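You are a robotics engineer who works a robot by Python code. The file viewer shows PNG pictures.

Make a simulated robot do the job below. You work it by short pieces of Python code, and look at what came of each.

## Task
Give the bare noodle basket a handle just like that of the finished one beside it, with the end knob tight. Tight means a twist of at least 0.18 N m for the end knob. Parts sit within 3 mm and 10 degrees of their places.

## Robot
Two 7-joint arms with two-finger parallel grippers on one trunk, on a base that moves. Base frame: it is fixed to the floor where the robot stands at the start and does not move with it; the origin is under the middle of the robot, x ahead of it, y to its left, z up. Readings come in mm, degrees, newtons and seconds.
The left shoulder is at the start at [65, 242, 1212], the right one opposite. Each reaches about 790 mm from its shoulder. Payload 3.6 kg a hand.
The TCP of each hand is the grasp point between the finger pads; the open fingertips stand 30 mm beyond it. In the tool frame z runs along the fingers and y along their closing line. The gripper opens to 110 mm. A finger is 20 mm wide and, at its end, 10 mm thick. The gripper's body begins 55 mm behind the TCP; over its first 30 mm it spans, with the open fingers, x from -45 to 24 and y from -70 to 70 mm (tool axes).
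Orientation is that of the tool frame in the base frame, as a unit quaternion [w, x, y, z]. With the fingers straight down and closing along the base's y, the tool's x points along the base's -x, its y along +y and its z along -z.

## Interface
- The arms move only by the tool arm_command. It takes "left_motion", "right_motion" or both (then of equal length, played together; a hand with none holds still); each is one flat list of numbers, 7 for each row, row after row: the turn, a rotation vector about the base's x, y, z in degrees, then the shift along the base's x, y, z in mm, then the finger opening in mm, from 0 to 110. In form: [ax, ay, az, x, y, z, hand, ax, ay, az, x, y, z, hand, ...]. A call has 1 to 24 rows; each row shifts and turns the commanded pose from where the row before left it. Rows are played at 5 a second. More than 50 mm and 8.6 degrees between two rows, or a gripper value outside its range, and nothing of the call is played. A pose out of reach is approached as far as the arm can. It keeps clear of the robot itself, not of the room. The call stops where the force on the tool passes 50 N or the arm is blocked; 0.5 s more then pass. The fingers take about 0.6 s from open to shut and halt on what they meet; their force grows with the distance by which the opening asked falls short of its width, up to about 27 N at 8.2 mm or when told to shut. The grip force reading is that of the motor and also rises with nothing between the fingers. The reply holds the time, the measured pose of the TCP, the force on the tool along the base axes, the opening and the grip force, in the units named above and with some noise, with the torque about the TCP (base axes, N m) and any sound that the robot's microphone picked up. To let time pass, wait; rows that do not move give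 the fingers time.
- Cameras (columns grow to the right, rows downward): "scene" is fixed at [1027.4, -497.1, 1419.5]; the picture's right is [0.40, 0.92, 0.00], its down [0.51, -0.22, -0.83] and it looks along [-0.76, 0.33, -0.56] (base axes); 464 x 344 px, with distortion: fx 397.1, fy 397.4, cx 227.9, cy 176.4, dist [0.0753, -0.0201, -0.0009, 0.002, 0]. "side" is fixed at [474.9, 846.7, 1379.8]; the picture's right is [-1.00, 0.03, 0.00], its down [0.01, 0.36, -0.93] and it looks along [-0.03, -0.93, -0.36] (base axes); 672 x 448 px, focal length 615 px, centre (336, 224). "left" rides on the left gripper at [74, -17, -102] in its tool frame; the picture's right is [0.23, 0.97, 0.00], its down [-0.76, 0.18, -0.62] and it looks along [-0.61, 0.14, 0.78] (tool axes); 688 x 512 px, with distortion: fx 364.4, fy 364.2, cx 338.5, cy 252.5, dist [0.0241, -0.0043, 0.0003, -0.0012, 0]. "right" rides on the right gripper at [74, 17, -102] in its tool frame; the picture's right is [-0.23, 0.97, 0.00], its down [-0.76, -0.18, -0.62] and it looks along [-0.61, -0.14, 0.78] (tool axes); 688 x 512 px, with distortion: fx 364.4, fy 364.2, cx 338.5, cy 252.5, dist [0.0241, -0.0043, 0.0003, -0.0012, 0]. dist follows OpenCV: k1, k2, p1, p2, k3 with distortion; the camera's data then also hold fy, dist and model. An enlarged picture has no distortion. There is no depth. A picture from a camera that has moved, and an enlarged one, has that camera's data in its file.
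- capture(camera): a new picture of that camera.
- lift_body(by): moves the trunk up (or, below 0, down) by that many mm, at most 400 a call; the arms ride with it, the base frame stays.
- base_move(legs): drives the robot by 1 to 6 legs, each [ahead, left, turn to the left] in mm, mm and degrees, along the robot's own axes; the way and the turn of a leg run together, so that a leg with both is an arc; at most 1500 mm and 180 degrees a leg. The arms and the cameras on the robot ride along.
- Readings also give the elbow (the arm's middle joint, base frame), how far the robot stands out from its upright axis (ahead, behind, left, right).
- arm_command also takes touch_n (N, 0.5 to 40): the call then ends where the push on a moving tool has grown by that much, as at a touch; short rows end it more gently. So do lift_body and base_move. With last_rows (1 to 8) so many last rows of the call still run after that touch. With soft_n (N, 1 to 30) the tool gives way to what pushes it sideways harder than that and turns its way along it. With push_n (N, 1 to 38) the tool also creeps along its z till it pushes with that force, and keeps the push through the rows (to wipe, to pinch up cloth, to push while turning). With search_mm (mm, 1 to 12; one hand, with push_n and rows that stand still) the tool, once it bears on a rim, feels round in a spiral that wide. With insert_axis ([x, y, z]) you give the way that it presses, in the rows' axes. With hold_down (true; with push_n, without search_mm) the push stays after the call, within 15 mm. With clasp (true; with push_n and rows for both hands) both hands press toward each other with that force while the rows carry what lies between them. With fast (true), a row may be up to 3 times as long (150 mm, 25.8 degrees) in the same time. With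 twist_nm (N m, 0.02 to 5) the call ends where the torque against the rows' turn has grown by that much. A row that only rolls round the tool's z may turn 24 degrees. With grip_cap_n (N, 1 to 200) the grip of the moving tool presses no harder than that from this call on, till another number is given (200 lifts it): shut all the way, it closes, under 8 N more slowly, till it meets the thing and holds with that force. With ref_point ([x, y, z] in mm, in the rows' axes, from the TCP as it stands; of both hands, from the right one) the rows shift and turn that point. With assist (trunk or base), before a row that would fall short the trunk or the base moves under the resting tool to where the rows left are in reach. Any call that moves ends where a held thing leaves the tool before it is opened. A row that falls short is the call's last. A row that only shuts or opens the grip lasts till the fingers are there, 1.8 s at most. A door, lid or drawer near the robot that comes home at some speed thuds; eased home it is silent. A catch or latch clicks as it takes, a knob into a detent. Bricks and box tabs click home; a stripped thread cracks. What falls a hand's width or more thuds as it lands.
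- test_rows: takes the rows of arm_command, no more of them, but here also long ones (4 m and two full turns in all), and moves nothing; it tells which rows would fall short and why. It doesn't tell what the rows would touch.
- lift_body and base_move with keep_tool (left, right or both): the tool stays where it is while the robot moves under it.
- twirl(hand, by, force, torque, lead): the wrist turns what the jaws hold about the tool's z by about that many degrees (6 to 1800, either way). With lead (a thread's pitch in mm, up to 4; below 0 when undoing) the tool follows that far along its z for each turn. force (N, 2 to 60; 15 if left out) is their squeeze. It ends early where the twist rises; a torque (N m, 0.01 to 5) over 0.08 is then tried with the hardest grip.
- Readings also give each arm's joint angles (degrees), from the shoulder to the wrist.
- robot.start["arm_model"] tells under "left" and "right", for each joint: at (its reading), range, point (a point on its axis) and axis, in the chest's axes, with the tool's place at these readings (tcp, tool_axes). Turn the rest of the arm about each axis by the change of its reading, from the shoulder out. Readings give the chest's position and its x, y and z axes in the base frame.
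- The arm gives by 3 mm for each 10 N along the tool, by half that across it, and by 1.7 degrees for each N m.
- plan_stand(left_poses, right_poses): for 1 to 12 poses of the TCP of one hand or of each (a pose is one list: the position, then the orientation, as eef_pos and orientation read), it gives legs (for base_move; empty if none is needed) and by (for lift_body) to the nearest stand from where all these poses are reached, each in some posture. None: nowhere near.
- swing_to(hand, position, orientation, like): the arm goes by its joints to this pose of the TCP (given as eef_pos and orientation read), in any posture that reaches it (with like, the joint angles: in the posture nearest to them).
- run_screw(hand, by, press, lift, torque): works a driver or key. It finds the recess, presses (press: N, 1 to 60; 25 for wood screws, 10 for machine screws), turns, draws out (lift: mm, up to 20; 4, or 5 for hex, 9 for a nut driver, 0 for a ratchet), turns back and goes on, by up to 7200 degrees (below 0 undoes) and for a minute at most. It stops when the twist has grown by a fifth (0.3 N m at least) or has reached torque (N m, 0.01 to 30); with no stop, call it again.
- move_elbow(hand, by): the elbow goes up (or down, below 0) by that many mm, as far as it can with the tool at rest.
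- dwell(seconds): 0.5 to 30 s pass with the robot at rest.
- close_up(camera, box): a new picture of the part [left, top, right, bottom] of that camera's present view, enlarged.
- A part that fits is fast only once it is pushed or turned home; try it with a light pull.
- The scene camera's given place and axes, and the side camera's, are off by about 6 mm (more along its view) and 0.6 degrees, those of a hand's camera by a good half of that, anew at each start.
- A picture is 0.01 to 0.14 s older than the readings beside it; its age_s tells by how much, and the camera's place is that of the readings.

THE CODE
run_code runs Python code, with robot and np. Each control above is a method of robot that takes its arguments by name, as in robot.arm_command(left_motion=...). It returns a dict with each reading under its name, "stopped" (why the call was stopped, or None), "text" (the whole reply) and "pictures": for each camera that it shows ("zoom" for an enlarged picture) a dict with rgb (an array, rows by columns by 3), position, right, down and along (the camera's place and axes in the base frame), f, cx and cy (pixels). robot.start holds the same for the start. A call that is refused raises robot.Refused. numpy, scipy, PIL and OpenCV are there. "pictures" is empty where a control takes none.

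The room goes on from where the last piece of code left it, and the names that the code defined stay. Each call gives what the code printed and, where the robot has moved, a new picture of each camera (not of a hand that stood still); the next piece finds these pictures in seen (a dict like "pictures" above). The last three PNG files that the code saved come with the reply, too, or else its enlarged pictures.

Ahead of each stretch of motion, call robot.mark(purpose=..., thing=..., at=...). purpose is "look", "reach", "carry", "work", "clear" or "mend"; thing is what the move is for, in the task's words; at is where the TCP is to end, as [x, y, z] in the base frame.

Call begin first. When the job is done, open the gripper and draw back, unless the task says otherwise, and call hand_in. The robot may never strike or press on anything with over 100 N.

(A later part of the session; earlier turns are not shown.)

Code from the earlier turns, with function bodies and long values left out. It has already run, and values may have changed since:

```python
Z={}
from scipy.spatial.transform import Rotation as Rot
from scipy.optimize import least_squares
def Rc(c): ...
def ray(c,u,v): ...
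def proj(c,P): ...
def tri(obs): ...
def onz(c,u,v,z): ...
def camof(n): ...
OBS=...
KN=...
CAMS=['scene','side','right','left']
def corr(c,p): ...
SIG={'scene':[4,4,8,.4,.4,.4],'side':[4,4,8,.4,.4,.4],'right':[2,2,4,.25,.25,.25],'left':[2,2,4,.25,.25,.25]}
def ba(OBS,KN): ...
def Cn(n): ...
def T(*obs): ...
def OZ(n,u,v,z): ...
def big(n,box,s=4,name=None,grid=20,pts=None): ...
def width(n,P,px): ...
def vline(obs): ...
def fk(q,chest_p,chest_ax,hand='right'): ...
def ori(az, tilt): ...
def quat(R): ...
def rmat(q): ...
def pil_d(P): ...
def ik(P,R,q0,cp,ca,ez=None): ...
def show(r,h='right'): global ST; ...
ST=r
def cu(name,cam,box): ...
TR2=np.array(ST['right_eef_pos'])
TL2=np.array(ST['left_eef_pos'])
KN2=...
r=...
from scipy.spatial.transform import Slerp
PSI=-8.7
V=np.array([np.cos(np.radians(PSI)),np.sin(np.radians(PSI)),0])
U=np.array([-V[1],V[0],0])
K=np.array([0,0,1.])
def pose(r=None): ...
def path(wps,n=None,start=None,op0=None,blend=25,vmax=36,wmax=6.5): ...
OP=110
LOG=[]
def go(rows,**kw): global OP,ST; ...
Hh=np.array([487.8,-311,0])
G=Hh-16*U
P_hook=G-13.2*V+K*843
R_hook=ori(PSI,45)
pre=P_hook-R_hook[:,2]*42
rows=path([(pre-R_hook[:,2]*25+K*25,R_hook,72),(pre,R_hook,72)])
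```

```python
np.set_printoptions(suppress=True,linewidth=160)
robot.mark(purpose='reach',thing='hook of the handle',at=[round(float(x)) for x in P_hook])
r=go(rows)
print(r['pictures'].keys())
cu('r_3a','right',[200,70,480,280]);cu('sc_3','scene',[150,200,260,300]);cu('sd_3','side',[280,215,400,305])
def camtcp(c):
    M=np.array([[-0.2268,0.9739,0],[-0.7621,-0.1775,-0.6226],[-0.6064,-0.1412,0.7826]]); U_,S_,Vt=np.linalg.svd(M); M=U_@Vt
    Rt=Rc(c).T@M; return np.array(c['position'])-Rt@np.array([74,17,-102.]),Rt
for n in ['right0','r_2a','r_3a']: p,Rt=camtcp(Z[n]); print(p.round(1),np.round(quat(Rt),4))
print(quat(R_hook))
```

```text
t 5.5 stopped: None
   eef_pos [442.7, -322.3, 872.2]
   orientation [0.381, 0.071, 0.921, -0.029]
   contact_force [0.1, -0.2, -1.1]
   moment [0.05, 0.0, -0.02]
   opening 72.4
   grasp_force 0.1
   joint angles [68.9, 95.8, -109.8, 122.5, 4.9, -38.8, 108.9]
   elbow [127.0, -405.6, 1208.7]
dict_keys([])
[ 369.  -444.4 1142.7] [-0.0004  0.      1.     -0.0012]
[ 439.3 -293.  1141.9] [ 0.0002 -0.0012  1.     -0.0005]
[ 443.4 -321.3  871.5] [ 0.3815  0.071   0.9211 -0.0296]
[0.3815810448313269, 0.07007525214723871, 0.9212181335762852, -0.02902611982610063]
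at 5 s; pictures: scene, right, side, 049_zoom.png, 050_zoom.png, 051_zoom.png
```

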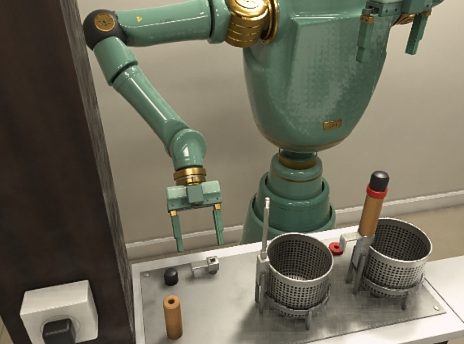

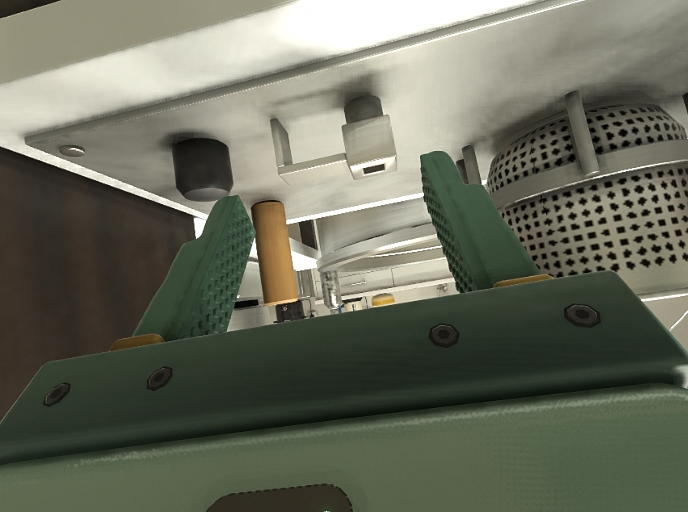

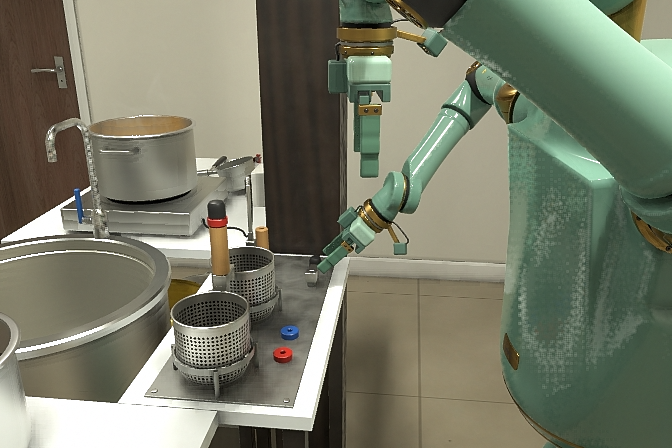

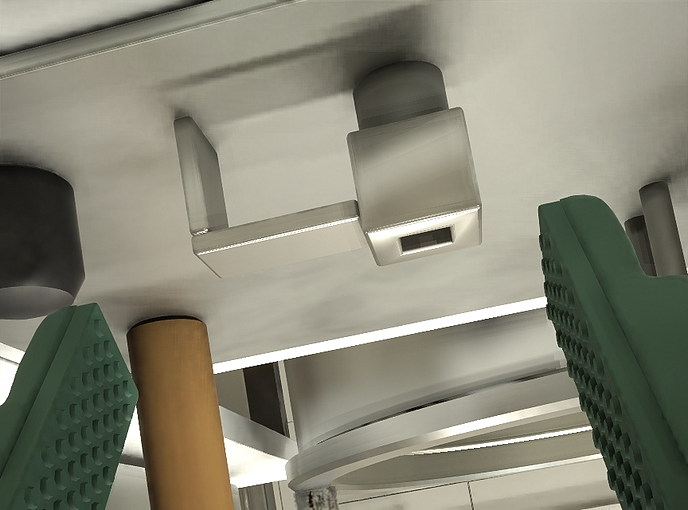

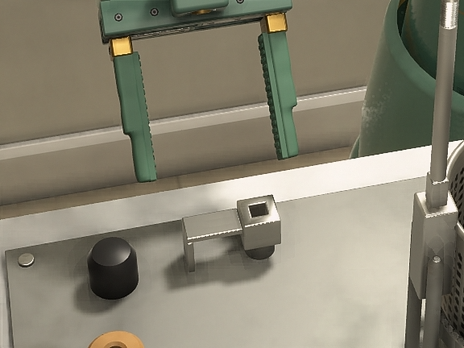

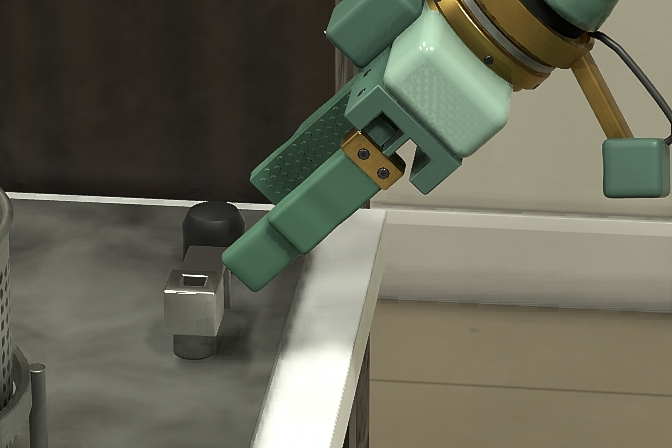

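```python
MT=np.array([[-0.2268,0.9739,0],[-0.7621,-0.1775,-0.6226],[-0.6064,-0.1412,0.7826]]); U_,S_,Vt=np.linalg.svd(MT); MT=U_@Vt
def shot_of(n):
    import re
    m=re.match(r'[a-z]+_(\d+)',n); return int(m.group(1)) if m else 1
SH={1:camtcp(Z['right0']),2:camtcp(Z['r_2a']),3:camtcp(Z['r_3a'])}
# finger points in the right tool frame: (shot, point, picture, u, v)
FP=[(1,[0,65,30],'sd_fing',187,309),(1,[-10,-55,30],'sd_fing',135,244),(1,[-10,55,30],'sc_rf',276,307),
(1,[10,-55,30],'r_f1',373,134),(1,[-10,-55,30],'r_f1',489,343),(1,[10,55,30],'r_f2',181,133),(1,[-10,55,30],'r_f2',183,400),
(2,[-10,55,30],'sc_2f',286,296),(2,[-10,-55,30],'sc_2f',108,329),(2,[0,65,30],'sd_2f',259,339),
(3,[10,36,30],'r_3a',538,205),(3,[10,-36,30],'r_3a',97,302),(3,[-10,-36,30],'r_3a',139,395),
(3,[-10,-36,30],'sd_3',249,176),(3,[0,46,30],'sd_3',237,276),(3,[10,-36,30],'sc_3',157,181),(3,[10,36,30],'sc_3',280,160)]
KL=[k for k in KN if k[1] in('sc_lf',) or (k[1]=='sd_fing' and k[2]>300)]
OBS['hook'].append(('r_3a',426,241.5)); OBS['hk1'].append(('r_3a',193,250))
OBS['s1'].append(('right3',71,150)); Z['right3']=seen['right']
def shot_of(n):
    import re
    if n=='right0': return 1
    m=re.match(r'[a-z]+_?(\d+)',n); return int(m.group(1)) if m else 1
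def shotpose(s,d): p,R=SH[s]; return p+d[:3],Rot.from_rotvec(np.radians(d[3:])).as_matrix()@R
def camfix(n,C,D):
    c=Z[n]; k=camof(n)
    if k=='right' and shot_of(n) in D:
        s=shot_of(n); d=D[s]; p=SH[s][0]; dR=Rot.from_rotvec(np.radians(d[3:])).as_matrix(); c=dict(c)
        c['position']=p+d[:3]+dR@(np.array(c['position'])-p); c['right'],c['down'],c['along']=Rc(c)@dR.T
    return corr(c,C[k])
def ba2(verbose=True):
    names=list(OBS); shots=list(SH); n0=24+6*len(shots)
    x0=np.r_[np.zeros(n0),np.concatenate([tri(OBS[n])[0] for n in names])]
    def res(x):
        C={c:x[6*i:6*i+6] for i,c in enumerate(CAMS)}; D={s:x[24+6*i:30+6*i] for i,s in enumerate(shots)}; o=[]
        for c in CAMS: o+=list(C[c]/SIG[c])
        for s in shots: o+=list(D[s]/[.8,.8,.8,.12,.12,.12])
        cc={}
        def g(n):
            if n not in cc: cc[n]=camfix(n,C,D)
            return cc[n]
        def e(P,k,u,v,sg):
            c=g(k); return list((proj(c,P)-[u,v])*np.linalg.norm(P-c['position'])/c['f']/sg)
        for i,n in enumerate(names):
            for k,u,v in OBS[n]: o+=e(x[n0+3*i:n0+3+3*i],k,u,v,0.45)
        for s,pt,k,u,v in FP:
            p,R=shotpose(s,D[s]); o+=e(p+R@np.array(pt,float),k,u,v,0.8)
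        for P,k,u,v in KL: o+=e(P,k,u,v,1.8)
        return np.array(o)
    s=least_squares(res,x0,loss='soft_l1')
    C={c:s.x[6*i:6*i+6] for i,c in enumerate(CAMS)}; D={q:s.x[24+6*i:30+6*i] for i,q in enumerate(shots)}
    PT={n:s.x[n0+3*i:n0+3+3*i] for i,n in enumerate(names)}
    if verbose:
        for c in CAMS: print(c,C[c].round(2))
        for q in shots: print(q,D[q].round(2),shotpose(q,D[q])[0].round(1))
        for n in names: print(n,PT[n].round(1),end='; ')
        print(); print(np.round(s.fun[n0:],1))
    return C,D,PT
CC,DD,PT=ba2()
def Cn(n): return camfix(n,CC,DD)
for n,u,v in [('r_3a',346,134),('r_3a',463,106),('r_3a',366,240),('r_3a',481,210),('r_3a',176,119)]:
    o,d=ray(Cn(n),u,v); t=((PT['hook']-11*V-o)@V)/(d@V); P=o+t*d; print('near face',((P-PT['hook'])@U).round(1),P[2].round(1))
```

```text
scene [-2.3   0.68 -8.61 -0.07  0.72  0.54]
side [ 0.82  0.63  7.98 -0.2  -0.06 -0.19]
right [ 2.45 -0.17  1.33  0.04 -0.12 -0.16]
left [-0.07 -0.01 -0.11 -0.02 -0.09 -0.1 ]
1 [ 0.49  0.54 -0.04  0.06 -0.01 -0.03] [ 369.5 -443.9 1142.6]
2 [ 0.36 -1.55  0.39 -0.02 -0.02 -0.01] [ 439.6 -294.6 1142.2]
3 [-0.67  0.4   0.58 -0.01  0.01 -0.  ] [ 442.7 -320.9  872.1]
rod [ 601.7 -256.5 1054.2]; wood [ 596.9 -421.6  887.7]; hook [ 488.  -309.2  835.6]; red [534.5 -40.6 815.1]; blue [ 525.7 -110.9  814.9]; s1 [ 445.1 -438.7  804.6]; s2 [523.7  73.9 805.1]; s3 [727.   42.6 805.3]; tc1 [ 399.8 -459.4  799.1]; tc2 [486.7 107.7 798.7]; pc1 [ 432.  -447.7  803.2]; pc2 [513.9  86.8 803.1]; pc3 [739.8  52.5 802.9]; post1 [627.4  60.5 849.8]; post2 [575.5 -17.9 849. ]; post3 [706.8 -14.9 849.6]; hk1 [ 473.4 -350.8  831.1]; knob [ 480.  -395.5  828.6]; sh1 [ 592.7 -264.1  928. ]; sh2 [ 609.  -266.2  927.9]; sh3 [ 594.9 -247.4  927.8]; 
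[ 0.1  0.1  0.1 -0.1 -0.2 -0.3  0.3  0.3 -0.3  0.5  0.5  0.4 -0.4 -0.2  0.2  0.4 -0.  -0.7  1.   0.2 -0.4  0.3 -0.3 -0.6 -0.2 -0.9 -0.1 -0.2  0.8  0.9 -0.6
  1.2  0.1  0.1  0.6  0.3  0.1  0.  -0.2  1.3 -0.2 -0.2  0.4  0.3  0.4 -0.2 -0.1  0.2 -0.1  0.   0.3  0.1 -0.1  0.3  0.1 -0.   0.1  0.1  0.1 -0.2 -0.4  0.1
 -0.2 -0.1  0.4 -1.2 -1.4 -0.3 -0.1 -0.5 -0.7 -0.2  0.1 -0.  -0.1  0.2  0.2  0.1  0.  -0.   0.   0.  -0.1 -0.1  0.  -0.1 -0.5 -0.3  0.2 -0.5 -0.2  0.1 -0.1
 -0.1  0.  -0.1  0.  -0.7 -1.  -0.1  0.2  0.3  0.  -0.2  0.1  0.6 -0.5  0.1  0.1 -0.7  0.6  0.   0.1 -0.3  0.3  0.6 -0.1  0.3  0.5 -0.   0.3  0.3 -0.2  0.1
  0.2  0.   0.4  0.3  0.   0.5 -0.  -0.1  0.7 -0.4 -0.6 -0.3  0.6 -0.4  0.8  0.1 -0.5  0.2 -0.5 -0.1 -0.2  0.1  1.6 -0.4  0.4  0.1 -0.9  0.2  0.8 -0.5  1.1
 -0.1 -0.8  1.8 -0.4  0.5 -0.6 -0.5 -2.7  0.1 -0.6 -0.5 -0.5 -0.8 -0.1 -0.3 -0.6 -0.4  0.9 -0.4]
near face -10.7 816.6
near face 10.9 816.5
near face -10.4 837.1
near face 10.6 836.2
near face -42.0 805.9
at 5 s; pictures: none, as the robot has not moved
```

```python
Hh=PT['hook'].copy(); P_hook=Hh-15.7*U-13.2*V; P_hook[2]=844.8
cur=shotpose(3,DD[3]); print(P_hook,P_hook-cur[0])
rows=path([(P_hook,R_hook,68)],n=5,start=cur)
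r=go(rows,touch_n=8)
if not r['stopped']:
    r=go([0,0,0,0,0,0,30])
cu('r_4a','right',[220,110,480,305]);cu('sc_4','scene',[165,215,245,295]);cu('sd_4','side',[270,225,382,300])
print(camtcp(Z['r_4a'])[0])
```

```text
[ 472.56706867 -322.71469196  844.8       ] [ 29.86824684  -1.81568821 -27.28244861]
t 7.6 stopped: None
   eef_pos [470.7, -321.9, 843.8]
   orientation [0.381, 0.072, 0.921, -0.029]
   contact_force [0.0, 0.3, -0.1]
   moment [0.0, -0.02, -0.01]
   opening 69.0
   grasp_force 0.0
   joint angles [68.0, 88.4, -110.0, 115.0, 3.1, -38.3, 112.9]
   elbow [160.8, -407.8, 1186.6]
t 8.7 stopped: None
   eef_pos [471.0, -321.5, 844.3]
   orientation [0.38, 0.067, 0.922, -0.028]
   contact_force [0.1, -2.1, 0.3]
   moment [-0.06, 0.02, -0.07]
   opening 54.6
   grasp_force 27.0
   joint angles [68.0, 88.5, -109.9, 115.0, 3.1, -38.0, 112.3]
   elbow [161.2, -403.7, 1183.1]
[ 470.57908139 -321.03384036  845.14220446]
at 9 s; pictures: scene, right, side, 055_zoom.png, 056_zoom.png, 057_zoom.png
```

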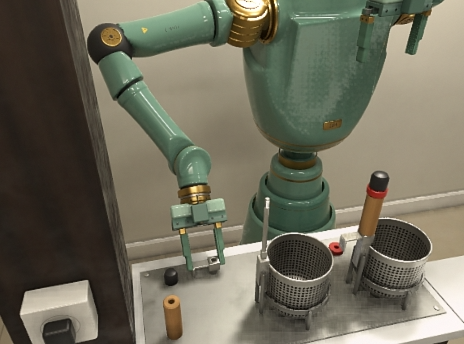

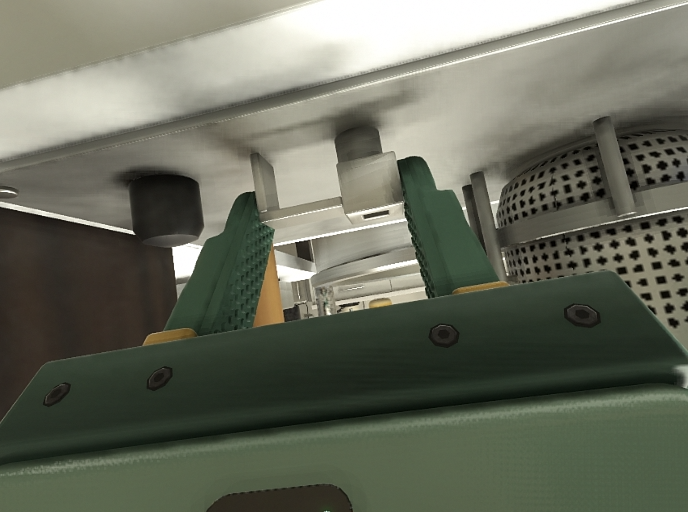

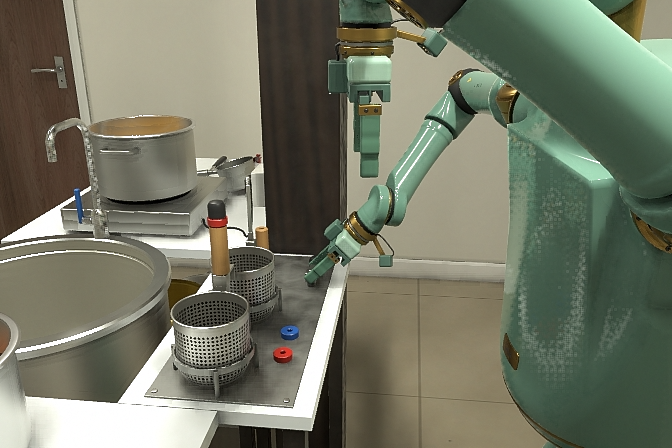

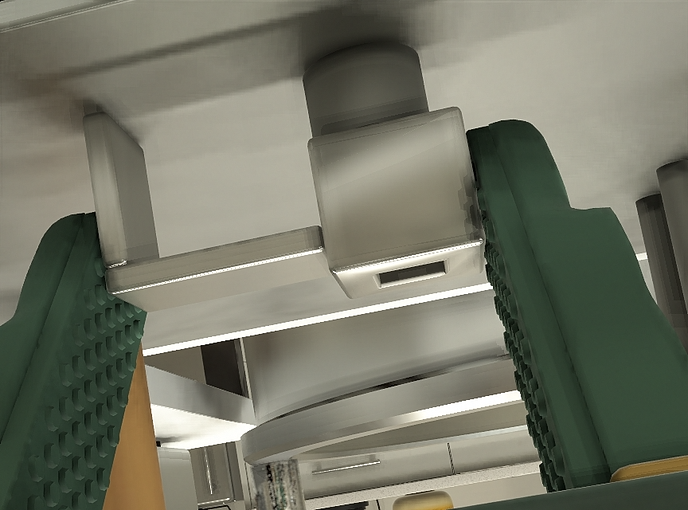

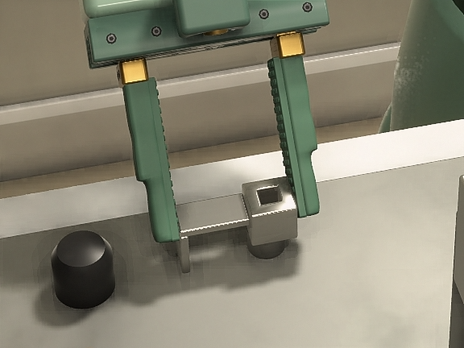

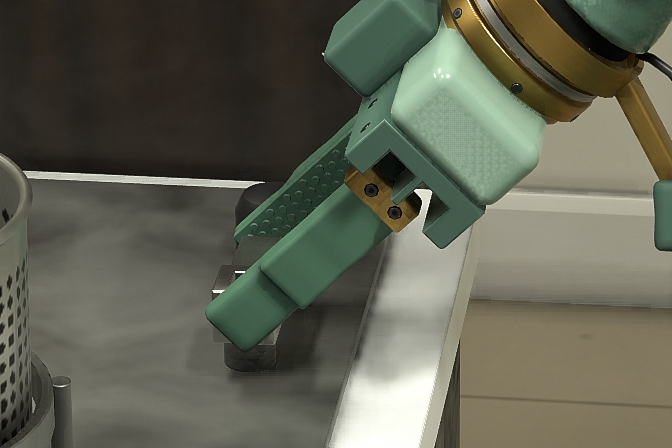

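```python
def est():
    c=robot.capture(camera='right')['pictures']['right']; p,R=camtcp(c); p2,R2=pose()
    return (p+p2)/2, Rot.from_matrix([R,R2]).mean().as_matrix()
cur=est(); P_g=cur[0].copy(); off=P_g-np.array([Hh[0],Hh[1],816.5]); print(off)
ROD=PT['rod'].copy()
P_top=ROD+off+K*8
rows=path([(P_g+K*45,R_hook,30),(P_top-V*45-U*12+K*12,R_hook,30),(P_top+K*6-V*8,R_hook,30),(P_top,R_hook,30)],start=cur,blend=18,vmax=30)
A=np.array(rows).reshape(-1,7); print((np.cumsum(A[:,3:6],0)+P_g).round(0))
print(robot.test_rows(right_motion=rows)['text'])
robot.mark(purpose='carry',thing='hook of the handle',at=[round(float(x)) for x in P_top])
r=go(rows)
cu('r_5a','right',[230,60,470,250]);cu('sc_5','scene',[228,155,305,232]);cu('sd_5','side',[195,135,307,210])
```

```text
[-17.20044216 -12.07493941  28.22110223]
[[ 471. -321.  847.]
 [ 471. -321.  855.]
 [ 471. -321.  869.]
 [ 472. -321.  887.]
 [ 477. -317.  910.]
 [ 485. -311.  935.]
 [ 493. -305.  960.]
 [ 501. -300.  985.]
 [ 509. -294. 1011.]
 [ 517. -289. 1036.]
 [ 525. -283. 1061.]
 [ 533. -277. 1086.]
 [ 546. -273. 1099.]
 [ 563. -270. 1098.]
 [ 576. -268. 1095.]
 [ 582. -268. 1092.]
 [ 584. -269. 1090.]]
every row is in reach
t 12.6 stopped: None
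   eef_pos [585.2, -268.7, 1093.2]
   orientation [0.383, 0.072, 0.92, -0.031]
   contact_force [-0.5, -0.8, -0.8]
   moment [-0.01, -0.03, 0.01]
   opening 54.6
   grasp_force 27.0
   joint angles [83.6, 81.9, -73.6, 119.2, 76.2, -74.9, 74.2]
   elbow [202.8, -396.0, 1208.9]
at 13 s; pictures: scene, right, side, 062_zoom.png, 063_zoom.png, 064_zoom.png
```

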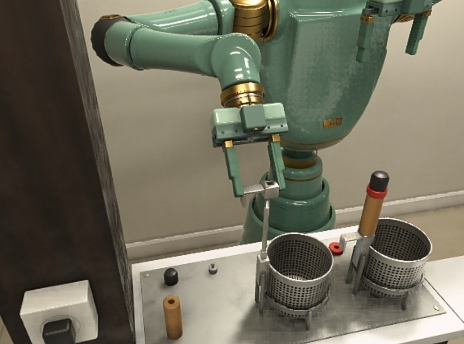

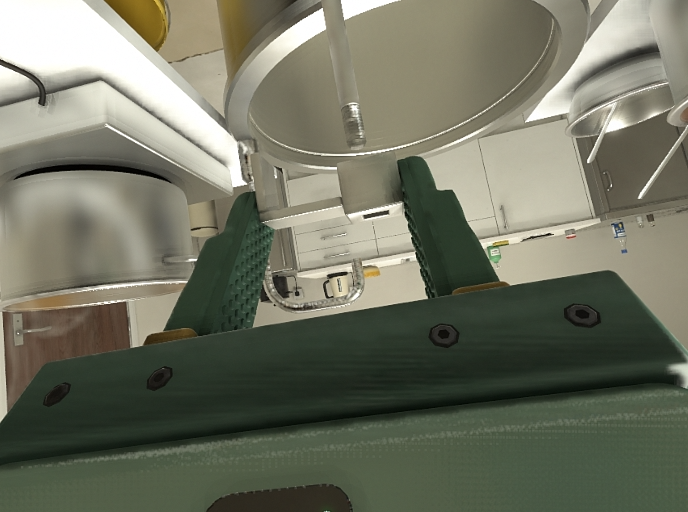

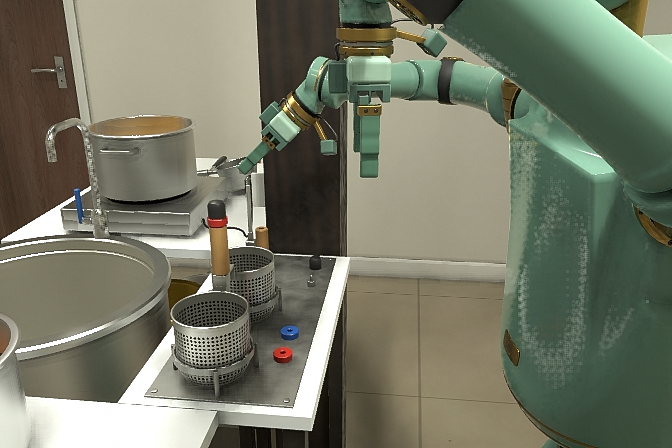

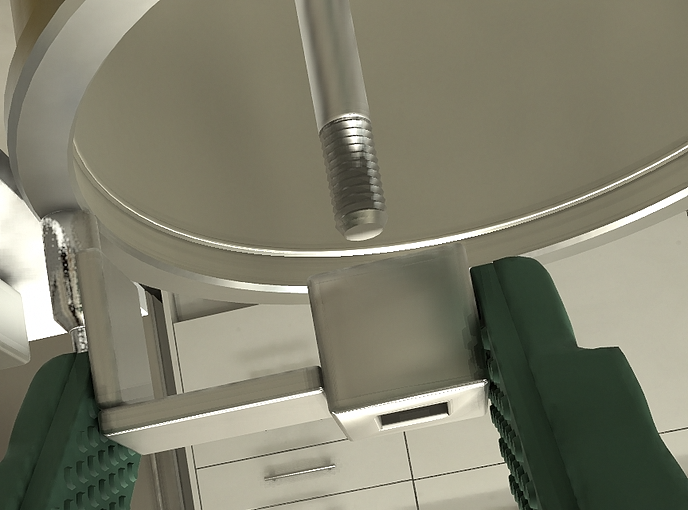

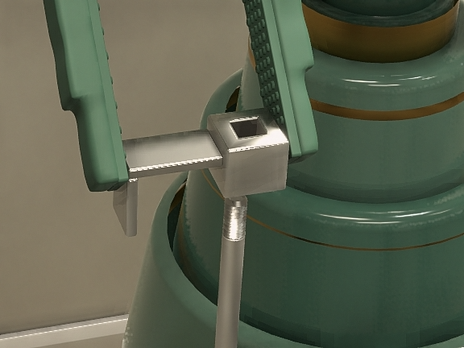

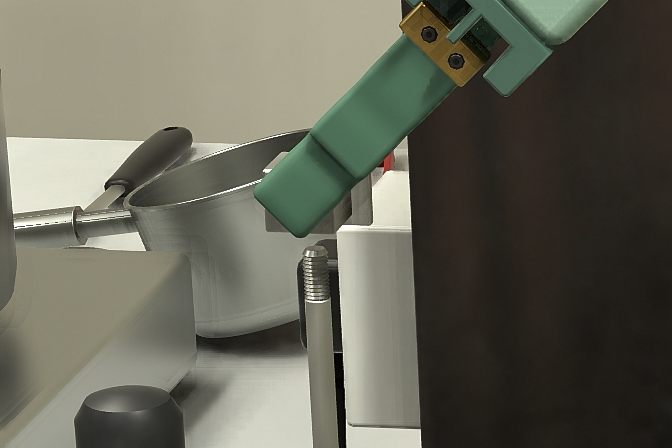

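```python
SH[5]=camtcp(Z['r_5a']); print(SH[5][0],quat(SH[5][1]))
OBS['rod']+= [('r_5a',364,232.5),('sc_5',236,197.5),('sd_5',315,249)]
OBS['hole5']=[('r_5a',414,413.5),('sc_5',248.5,128)]
OBS['c5a']=[('r_5a',469,241),('sd_5',335,233.5)]
OBS['c5b']=[('sc_5',286,188),('sd_5',265,232)]
FP+=[(5,[10,27.3,30],'r_5a',470,267),(5,[0,37.3,30],'sd_5',277,216)]
CC,DD,PT=ba2()
d=PT['hole5']-PT['rod']; print('hole-rod v,u,z',d@V,d@U,d[2])
for n in ['c5a','c5b']: d=PT[n]-PT['rod']; print(n,d@V,d@U,d[2])
big('sd_5',(240,130,400,310),5,grid=10); big('r_5a',(290,100,510,450),3,grid=20); big('sc_5',(190,95,320,250),5,grid=10)
```

```text
[ 585.58391149 -267.23410742 1093.43759786] [0.3834306843652026, 0.0716927256101063, 0.9202845445056543, -0.03028895055703973]
scene [-1.66  0.25 -9.89 -0.03  0.75  0.55]
side [ 0.96  0.53  6.31 -0.19 -0.04 -0.22]
right [ 2.26 -0.31  1.22  0.09 -0.14 -0.15]
left [ 0.06  0.22 -0.38  0.01 -0.11 -0.09]
1 [ 0.7   0.51  0.13  0.06 -0.02 -0.03] [ 369.7 -443.9 1142.8]
2 [ 0.61 -1.38  0.6  -0.02 -0.03 -0.01] [ 439.9 -294.4 1142.5]
3 [-0.21  0.51  0.52 -0.01  0.    0.  ] [ 443.2 -320.8  872. ]
5 [-1.28 -0.31 -0.68 -0.    0.01  0.  ] [ 584.3 -267.5 1092.8]
rod [ 602.6 -256.5 1054.7]; wood [ 597.6 -421.7  887.8]; hook [ 488.6 -309.2  835.5]; red [535.  -40.2 815. ]; blue [ 526.3 -110.6  814.8]; s1 [ 445.7 -438.8  804.4]; s2 [524.2  74.4 805. ]; s3 [727.8  43.1 805.3]; tc1 [ 400.3 -459.6  798.9]; tc2 [487.2 108.2 798.5]; pc1 [ 432.6 -447.9  803.1]; pc2 [514.4  87.3 802.9]; pc3 [740.6  53.  802.8]; post1 [628.   60.9 849.7]; post2 [576.1 -17.6 849. ]; post3 [707.6 -14.5 849.6]; hk1 [ 474.  -350.9  831. ]; knob [ 480.6 -395.5  828.4]; sh1 [ 593.3 -263.9  928.1]; sh2 [ 609.6 -266.   928. ]; sh3 [ 595.5 -247.3  927.8]; hole5 [ 603.4 -254.1 1083.1]; c5a [ 594.4 -241.1 1063.9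]; c5b [ 615.9 -245.  1063.9]; 
[ 0.   0.1 -0.6 -0.6 -0.3 -1.1  0.1 -0.7 -0.   0.1 -0.3 -0.3  0.3  0.3 -0.2  0.5  0.5  0.4 -0.4 -0.2  0.1  0.4 -0.  -0.7  1.   0.2 -0.3  0.3 -0.4 -0.6 -0.1
 -0.9 -0.1 -0.2  0.8  0.9 -0.6  1.2  0.1  0.1  0.6  0.3  0.1  0.  -0.2  1.3 -0.2 -0.2  0.4  0.3  0.4 -0.2 -0.1  0.2 -0.1  0.   0.3  0.1 -0.1  0.3  0.2 -0.1
  0.1  0.1  0.1 -0.2 -0.4  0.1 -0.1 -0.1  0.4 -1.2 -1.4 -0.3 -0.1 -0.6 -0.7 -0.2  0.1 -0.  -0.1  0.2  0.2  0.1  0.1 -0.   0.1  0.  -0.1 -0.   0.  -0.1 -0.4
 -0.3  0.2 -0.5 -0.2  0.1 -0.1 -0.1  0.  -0.1  0.  -0.8 -1.  -0.   0.2  0.3 -0.1 -0.3  0.1  0.6 -0.5  0.1  0.1 -0.7  0.6  0.   0.1 -0.3  0.3  0.6 -0.2  0.3
  0.5  0.   0.3  0.4 -0.3  0.1  0.3  0.   0.5  0.3  0.   0.6  0.   0.  -0.   0.   0.   0.3  0.1  0.3  0.3  0.6  0.5 -0.5  0.  -0.   0.8 -0.3 -0.6 -0.2  0.8
 -0.3  1.   0.1 -0.4  0.3 -0.4 -0.  -0.3  0.1  1.7 -0.4  0.5  0.2 -0.7  0.2  1.  -0.5  1.3 -0.1 -0.7  1.9 -0.4  0.5 -0.4 -0.6 -2.6 -0.1 -0.6  0.2 -0.5  0.3
 -0.6 -0.4 -0.5 -0.7 -0.4 -0.1 -0.8 -0.3  0.7 -0.3]
hole-rod v,u,z 0.41448572500827036 2.530609242741028 28.442181574178676
c5a -10.426216405654893 14.011125346141482 9.25450370290514
c5b 11.414372824686861 13.413337089728646 9.222633347595092
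at 13 s; pictures: v_sd_5.png, v_r_5a.png, v_sc_5.png
```

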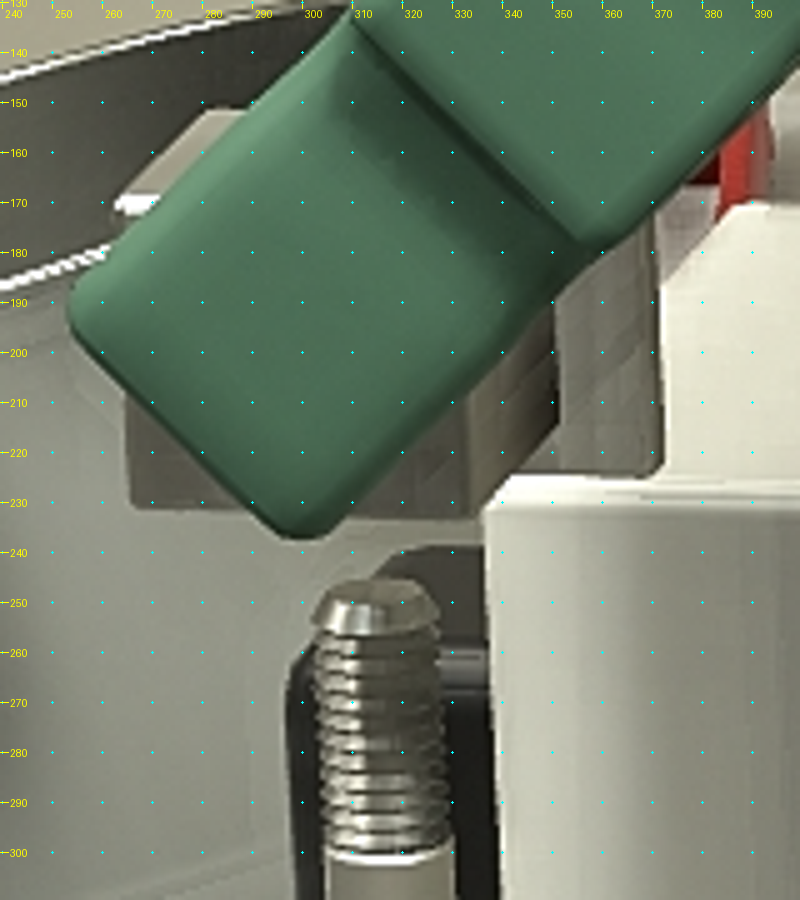

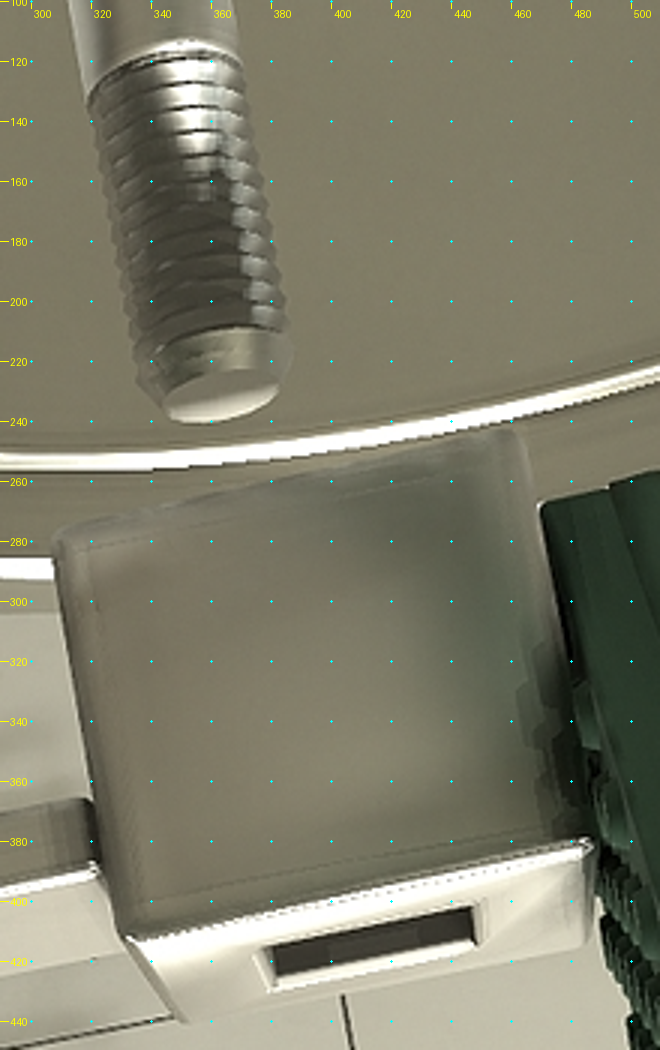

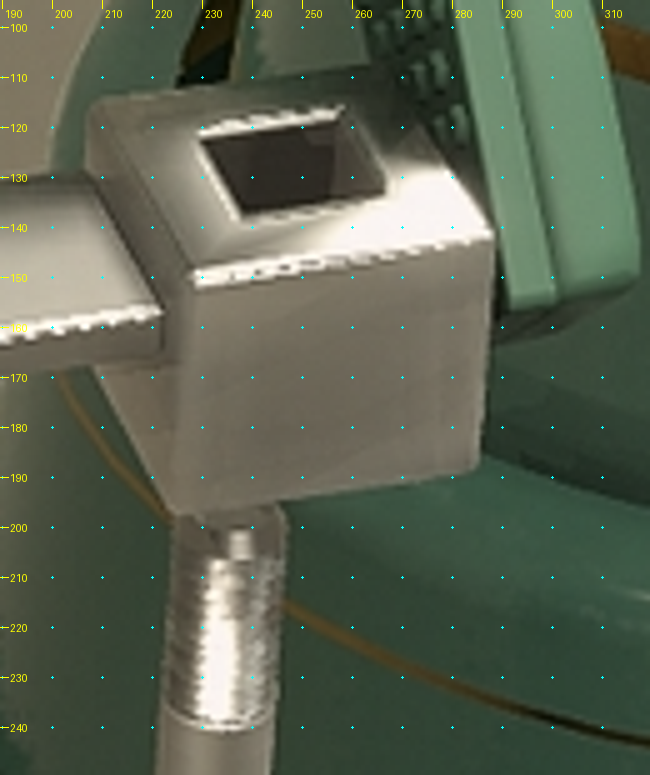

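```python
def rowsof(ds,op,turn=None):
    o=[]
    for i,d in enumerate(ds): o+=[round(float(x),3) for x in (list(turn[i]) if turn is not None else [0,0,0])+list(d)+[op]]
    return o
c=-2.6*U-0.5*V
ds=[c*.6-K*2,c*.4-K*3,-K*4,-K*4,-K*5]+[-K*10]*9+[-K*4]*7+[-K*2]*2
print(sum(ds))
robot.mark(purpose='carry',thing='hook of the handle, down the rod',at=[584,-270,956])
r=go(rowsof(ds,30),touch_n=7)
cu('r_6a','right',[230,60,470,250]);cu('sc_6','scene',[218,222,295,299]);cu('sd_6','side',[195,200,307,275])
```

```text
[  -0.88752508   -2.4944537  -140.        ]
t 19.6 stopped: stopped in row 23 (right hand): the force on the tool changed by as much as was asked; the commanded pose now lies on the row's line, as far along as the tool got
   eef_pos [584.0, -270.7, 957.2]
   orientation [0.385, 0.073, 0.919, -0.031]
   contact_force [-0.1, -0.8, 1.9]
   moment [0.02, -0.01, 0.02]
   opening 54.6
   grasp_force 27.1
   joint angles [66.7, 78.6, -80.4, 114.1, 47.6, -56.3, 83.3]
   elbow [213.1, -393.0, 1174.8]
at 20 s; pictures: scene, right, side, 067_zoom.png, 068_zoom.png, 069_zoom.png
```

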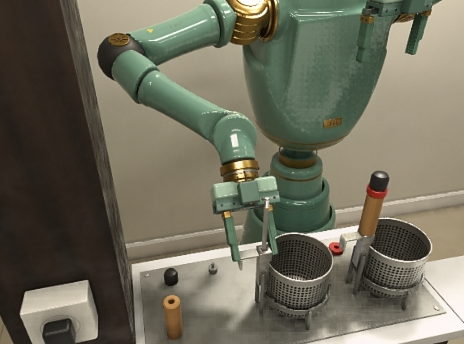

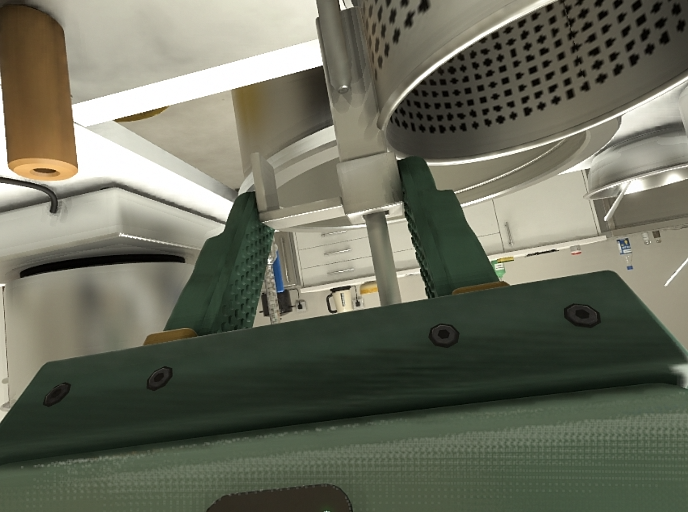

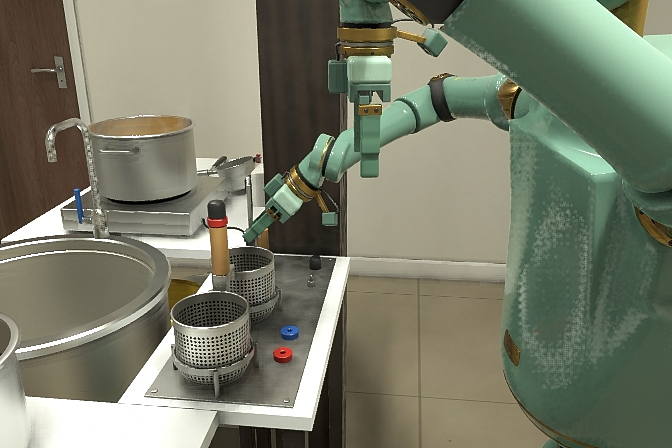

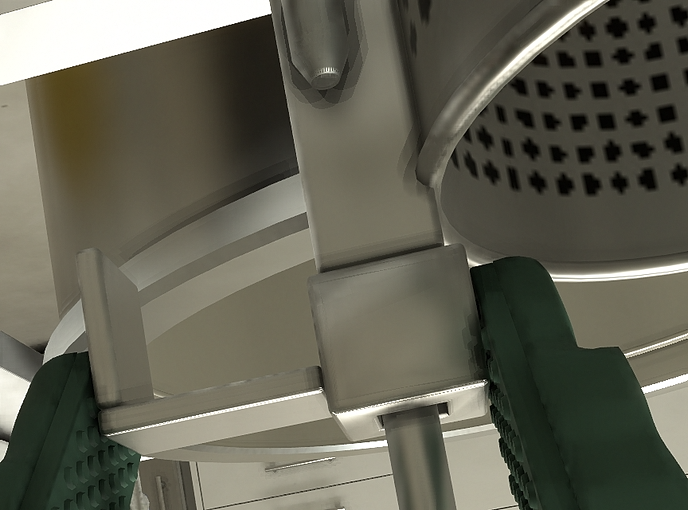

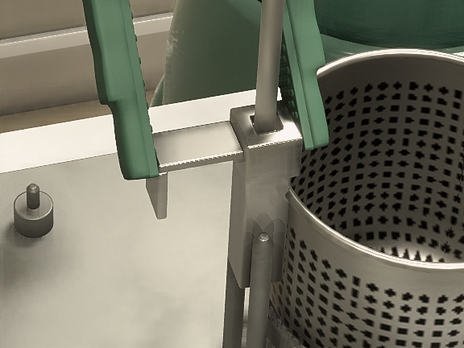

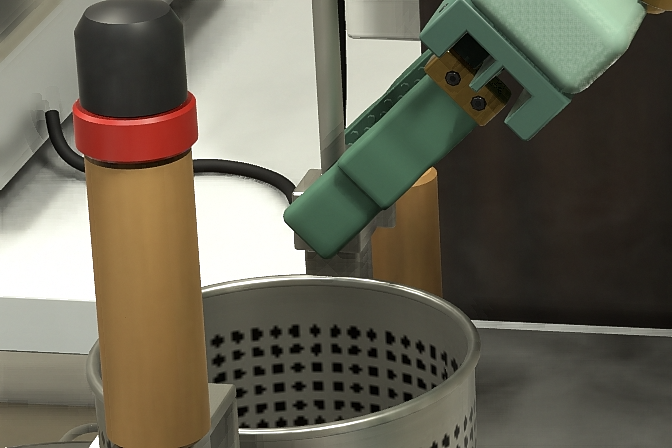

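```python
def boxpts(x0,x1,y0,y1,z0,z1,st=6):
    g=[np.linspace(a,b,max(2,int(abs(b-a)/st)+1)) for a,b in((x0,x1),(y0,y1),(z0,z1))]
    return np.array(np.meshgrid(*g)).reshape(3,-1).T
def grip_pts(op):
    h=op/2; L=[]
    for s in(1,-1):
        L+=[boxpts(-10,10,s*h,s*(h+10),8,30,4),boxpts(-11,11,s*h,s*(h+16),-55,8,5)]
    L+=[boxpts(-24,24,-max(60,h+16),max(60,h+16),-100,-55),boxpts(-45,-22,-17,17,-98,-56),boxpts(60,102,-3,37,-132,-88),boxpts(30,70,5,25,-130,-112)]
    th=np.linspace(0,2*np.pi,24)
    for z,rr in[(-110,34),(-125,34),(-150,40),(-175,48),(-200,50),(-225,40)]: L.append(np.c_[rr*np.cos(th),rr*np.sin(th),z+0*th])
    return np.vstack(L)
def cyl_d(P,c,r,z0,z1):
    a=np.maximum(np.hypot(P[:,0]-c[0],P[:,1]-c[1])-r,0); b=np.maximum(np.maximum(z0-P[:,2],P[:,2]-z1),0); return np.hypot(a,b).min()
ROD=PT['rod'].copy(); FIN=np.array([632,-69.5,0])
B1=ROD+U*65; B2=FIN+U*65
OBST={'rod':(ROD,4,800,1055),'hookb':(ROD,16,800,948),'hookarm':(ROD-U*22,12,914,944),'hooklip':(ROD-U*38,11,914,944),'b1':(B1,58,800,921),'b1h':(B1,69,800,851),'b2':(B2,58,800,921),'b2h':(B2,69,800,851),'fin':(FIN,16,800,1071),'finhook':(FIN-U*32,15,914,944),
'knob':(PT['knob'],14,800,829),'wood':(PT['wood'],14,800,888),'blue':(PT['blue'],16,800,815),'red':(PT['red'],16,800,815),'ped':(PT['hook'],9,800,828)}
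def clear(P,R,op,skip=()):
    Q=grip_pts(op)@R.T+P; d={k:cyl_d(Q,*v) for k,v in OBST.items() if k not in skip}; d['pillar']=pil_d(Q).min(); d['tray']=Q[:,2].min()-803; return d
def check(rows,start=None,skip=()):
    P,R=start or pose(); best={}
    for i,a in enumerate(np.array(rows).reshape(-1,7)):
        for f in(.5,1):
            d=clear(P+a[3:6]*f,Rot.from_rotvec(np.radians(a[:3]*f)).as_matrix()@R,a[6],skip)
            for k,v in d.items():
                if v<best.get(k,(1e9,))[0]: best[k]=(round(float(v),1),i)
        P=P+a[3:6]; R=Rot.from_rotvec(np.radians(a[:3])).as_matrix()@R
    print({k:v for k,v in sorted(best.items(),key=lambda kv:kv[1][0]) if v[0]<45})
WD=PT['wood'].copy()
for az in(-30,-40,-50):
    for tl in(30,38):
        R=ori(az,tl); P=np.array([WD[0],WD[1],866])-10*R[:,2]; d=clear(P,R,50); print(az,tl,{k:round(v) for k,v in d.items() if v<60})
print('rim',[OZ('sc_b',u,v,919) for u,v in[(167,155),(321,175),(240,112),(250,229)]],B1)
R_w=ori(-40,32); P_w=np.array([WD[0],WD[1],866])-10*R_w[:,2]; pre_w=P_w-R_w[:,2]*50
cur=est(); tz=cur[1][:,2]
rows=path([(cur[0]-tz*55,cur[1],68),((cur[0]-tz*55+pre_w)/2+K*18-V*12,ori(-25,38),60),(pre_w,R_w,52)],start=cur,op0=68,blend=20,vmax=28)
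print(len(rows)/7,pre_w); check(rows,cur); print(robot.test_rows(right_motion=rows)['text'])
```

```text
-30 30 {'hookarm': 53, 'hooklip': 39, 'wood': 11, 'pillar': 21, 'tray': 41}
-30 38 {'hookarm': 53, 'hooklip': 39, 'knob': 59, 'wood': 11, 'ped': 52, 'pillar': 25, 'tray': 41}
-40 30 {'hookb': 59, 'hookarm': 41, 'hooklip': 27, 'wood': 11, 'pillar': 28, 'tray': 41}
-40 38 {'hookb': 55, 'hookarm': 39, 'hooklip': 26, 'wood': 11, 'ped': 53, 'pillar': 33, 'tray': 41}
-50 30 {'rod': 58, 'hookb': 53, 'hookarm': 35, 'hooklip': 21, 'wood': 11, 'pillar': 34, 'tray': 41}
-50 38 {'rod': 56, 'hookb': 46, 'hookarm': 28, 'hooklip': 13, 'wood': 11, 'ped': 53, 'pillar': 33, 'tray': 41}
rim [array([ 583.4, -239.3,  919. ]), array([ 646., -143.,  919.]), array([ 562.5, -162.6,  919. ]), array([ 670.4, -219. ,  919. ])] [ 612.39399016 -192.2568104  1054.69105294]
13.0 [ 573.22549454 -401.26256692  916.88288577]
{'hooklip': (1.3, 0), 'hookb': (1.7, 0), 'b1': (9.3, 0), 'rod': (13.7, 0), 'hookarm': (14.4, 6), 'wood': (15.6, 12), 'pillar': (42.7, 12)}
every row is in reach
at 20 s; pictures: scene, side
```

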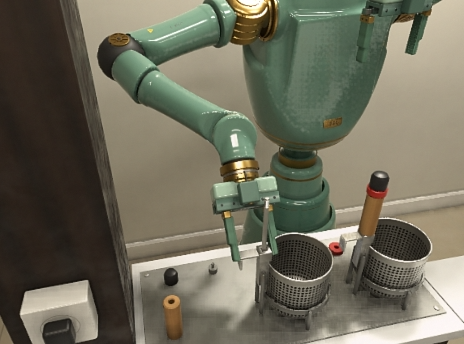

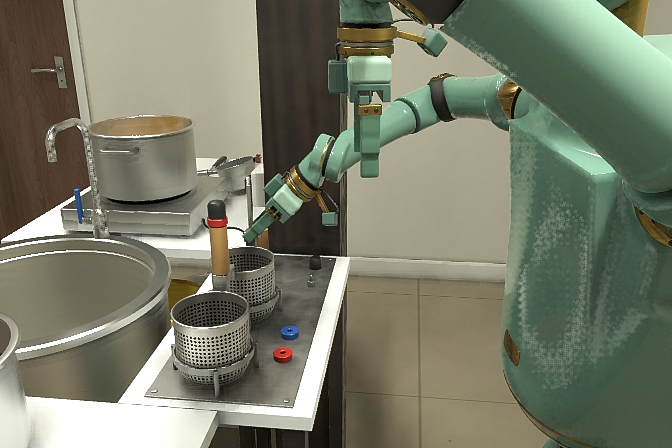

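```python
rows=path([(cur[0]-tz*62,cur[1],68),((cur[0]-tz*62+pre_w)/2+K*15-V*16,ori(-25,38),62),(pre_w,R_w,52)],start=cur,op0=68,blend=20,vmax=28)
check(rows,cur)
robot.mark(purpose='clear',thing='hook of the handle',at=[round(float(x)) for x in cur[0]-tz*62])
r=go([0,0,0,0,0,0,68])
robot.mark(purpose='reach',thing='wooden grip of the handle',at=[round(float(x)) for x in P_w])
r=go(rows)
cu('r_7a','right',[220,40,460,260]);cu('sc_7','scene',[130,235,230,344]);cu('sd_7','side',[225,185,337,260])
```

```text
{'hooklip': (1.3, 0), 'hookb': (1.7, 0), 'b1': (9.3, 0), 'rod': (13.7, 0), 'wood': (15.6, 12), 'hookarm': (16.3, 0), 'pillar': (42.7, 12)}
t 20.5 stopped: None
   eef_pos [583.7, -270.6, 956.8]
   orientation [0.381, 0.074, 0.921, -0.028]
   contact_force [-0.6, 0.2, -0.2]
   moment [0.0, 0.02, -0.01]
   opening 67.3
   grasp_force 0.0
   joint angles [66.8, 78.6, -80.4, 114.1, 48.6, -56.4, 82.8]
   elbow [217.5, -392.1, 1176.0]
t 23.7 stopped: None
   eef_pos [571.8, -402.2, 915.4]
   orientation [0.256, 0.33, 0.904, -0.091]
   contact_force [1.1, 0.7, 0.3]
   moment [0.06, 0.0, -0.01]
   opening 52.4
   grasp_force 0.1
   joint angles [65.4, 75.9, -77.2, 91.8, 69.2, -67.6, 88.5]
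   elbow [226.6, -388.9, 1169.4]
at 24 s; pictures: scene, right, side, 076_zoom.png, 077_zoom.png, 078_zoom.png
```

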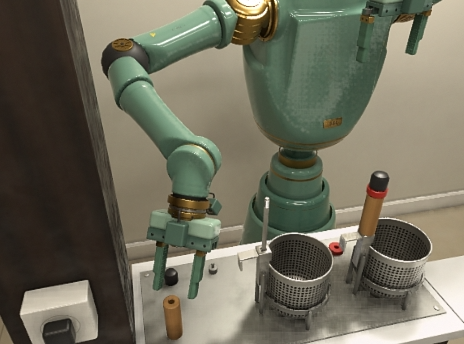

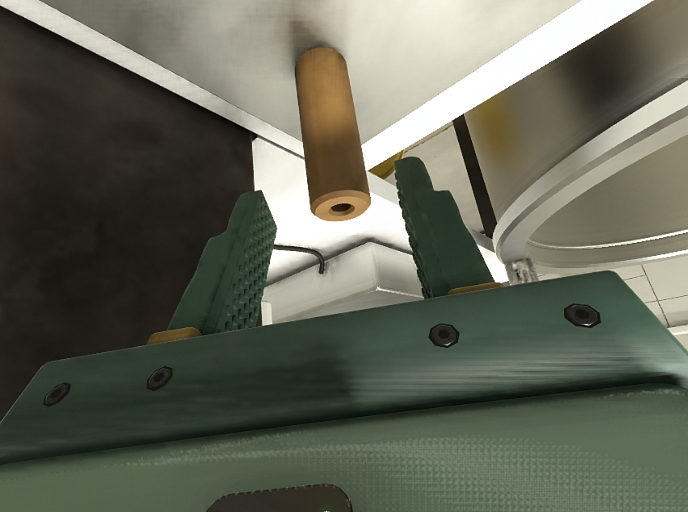

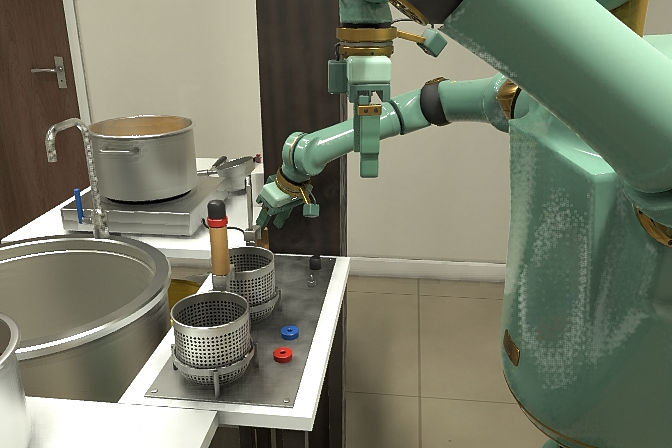

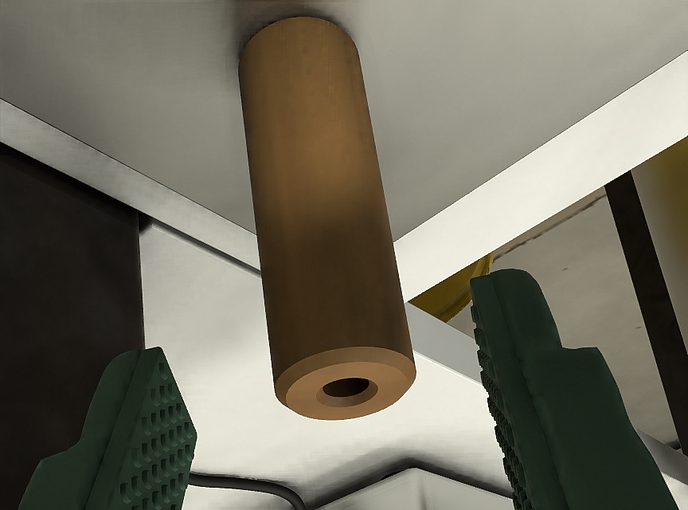

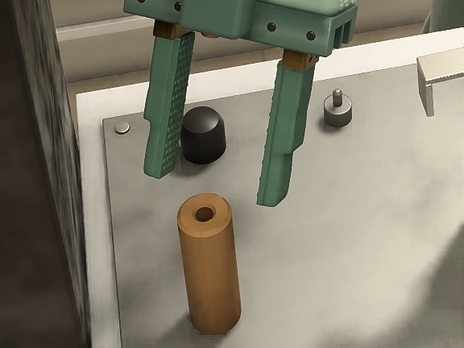

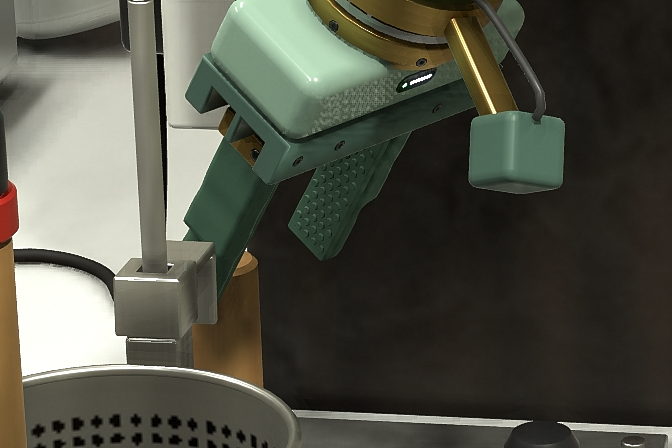

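```python
SH[7]=camtcp(Z['r_7a']); OBS['wood']+=[('r_7a',347,392),('sc_7',204.5,213)]
FP+=[(7,[10,26.2,30],'r_7a',470,277),(7,[10,-26.2,30],'r_7a',162,346),(7,[-10,-26.2,30],'r_7a',198,437),(7,[10,-26.2,30],'sd_7',321,263),(7,[-10,-26.2,30],'sd_7',288,227)]
CC,DD,PT=ba2(False); cur=shotpose(7,DD[7]); print(DD[7],cur[0],PT['wood'],PT['rod'])
WD=PT['wood'].copy(); P_w=np.array([WD[0],WD[1],WD[2]-22])-10*R_w[:,2]
print('in tool',cur[1].T@(P_w-cur[0]))
rows=path([(P_w,R_w,46)],n=6,start=cur)
r=go(rows,touch_n=6)
if not r['stopped']: r=go([0,0,0,0,0,0,10])
cu('r_8a','right',[210,50,470,310]);cu('sc_8','scene',[130,245,230,344]);cu('sd_8','side',[215,195,327,270])
```

```text
[ 0.16098314  0.4202741   0.06133433  0.00494089 -0.005974    0.00157051] [ 572.14200304 -402.25065398  914.88011159] [ 597.48620089 -421.79970527  887.65888866] [ 602.53217849 -256.66635238 1054.68303916]
in tool [-1.28905564  1.1928039  48.68629544]
t 26.4 stopped: None
   eef_pos [593.7, -418.3, 875.0]
   orientation [0.259, 0.325, 0.905, -0.093]
   contact_force [-0.1, -0.3, -0.1]
   moment [-0.06, -0.03, -0.02]
   opening 46.0
   grasp_force 0.0
   joint angles [64.6, 69.7, -80.4, 79.9, 66.6, -59.3, 83.1]
   elbow [250.9, -377.1, 1148.6]
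t 27.0 stopped: None
   eef_pos [594.1, -418.6, 875.4]
   orientation [0.259, 0.325, 0.905, -0.093]
   contact_force [0.2, 0.2, 0.6]
   moment [0.0, -0.01, 0.01]
   opening 27.2
   grasp_force 27.5
   joint angles [64.7, 69.6, -80.4, 79.8, 66.7, -59.4, 83.0]
   elbow [250.9, -377.1, 1148.6]
at 27 s; pictures: scene, right, side, 082_zoom.png, 083_zoom.png, 084_zoom.png
```

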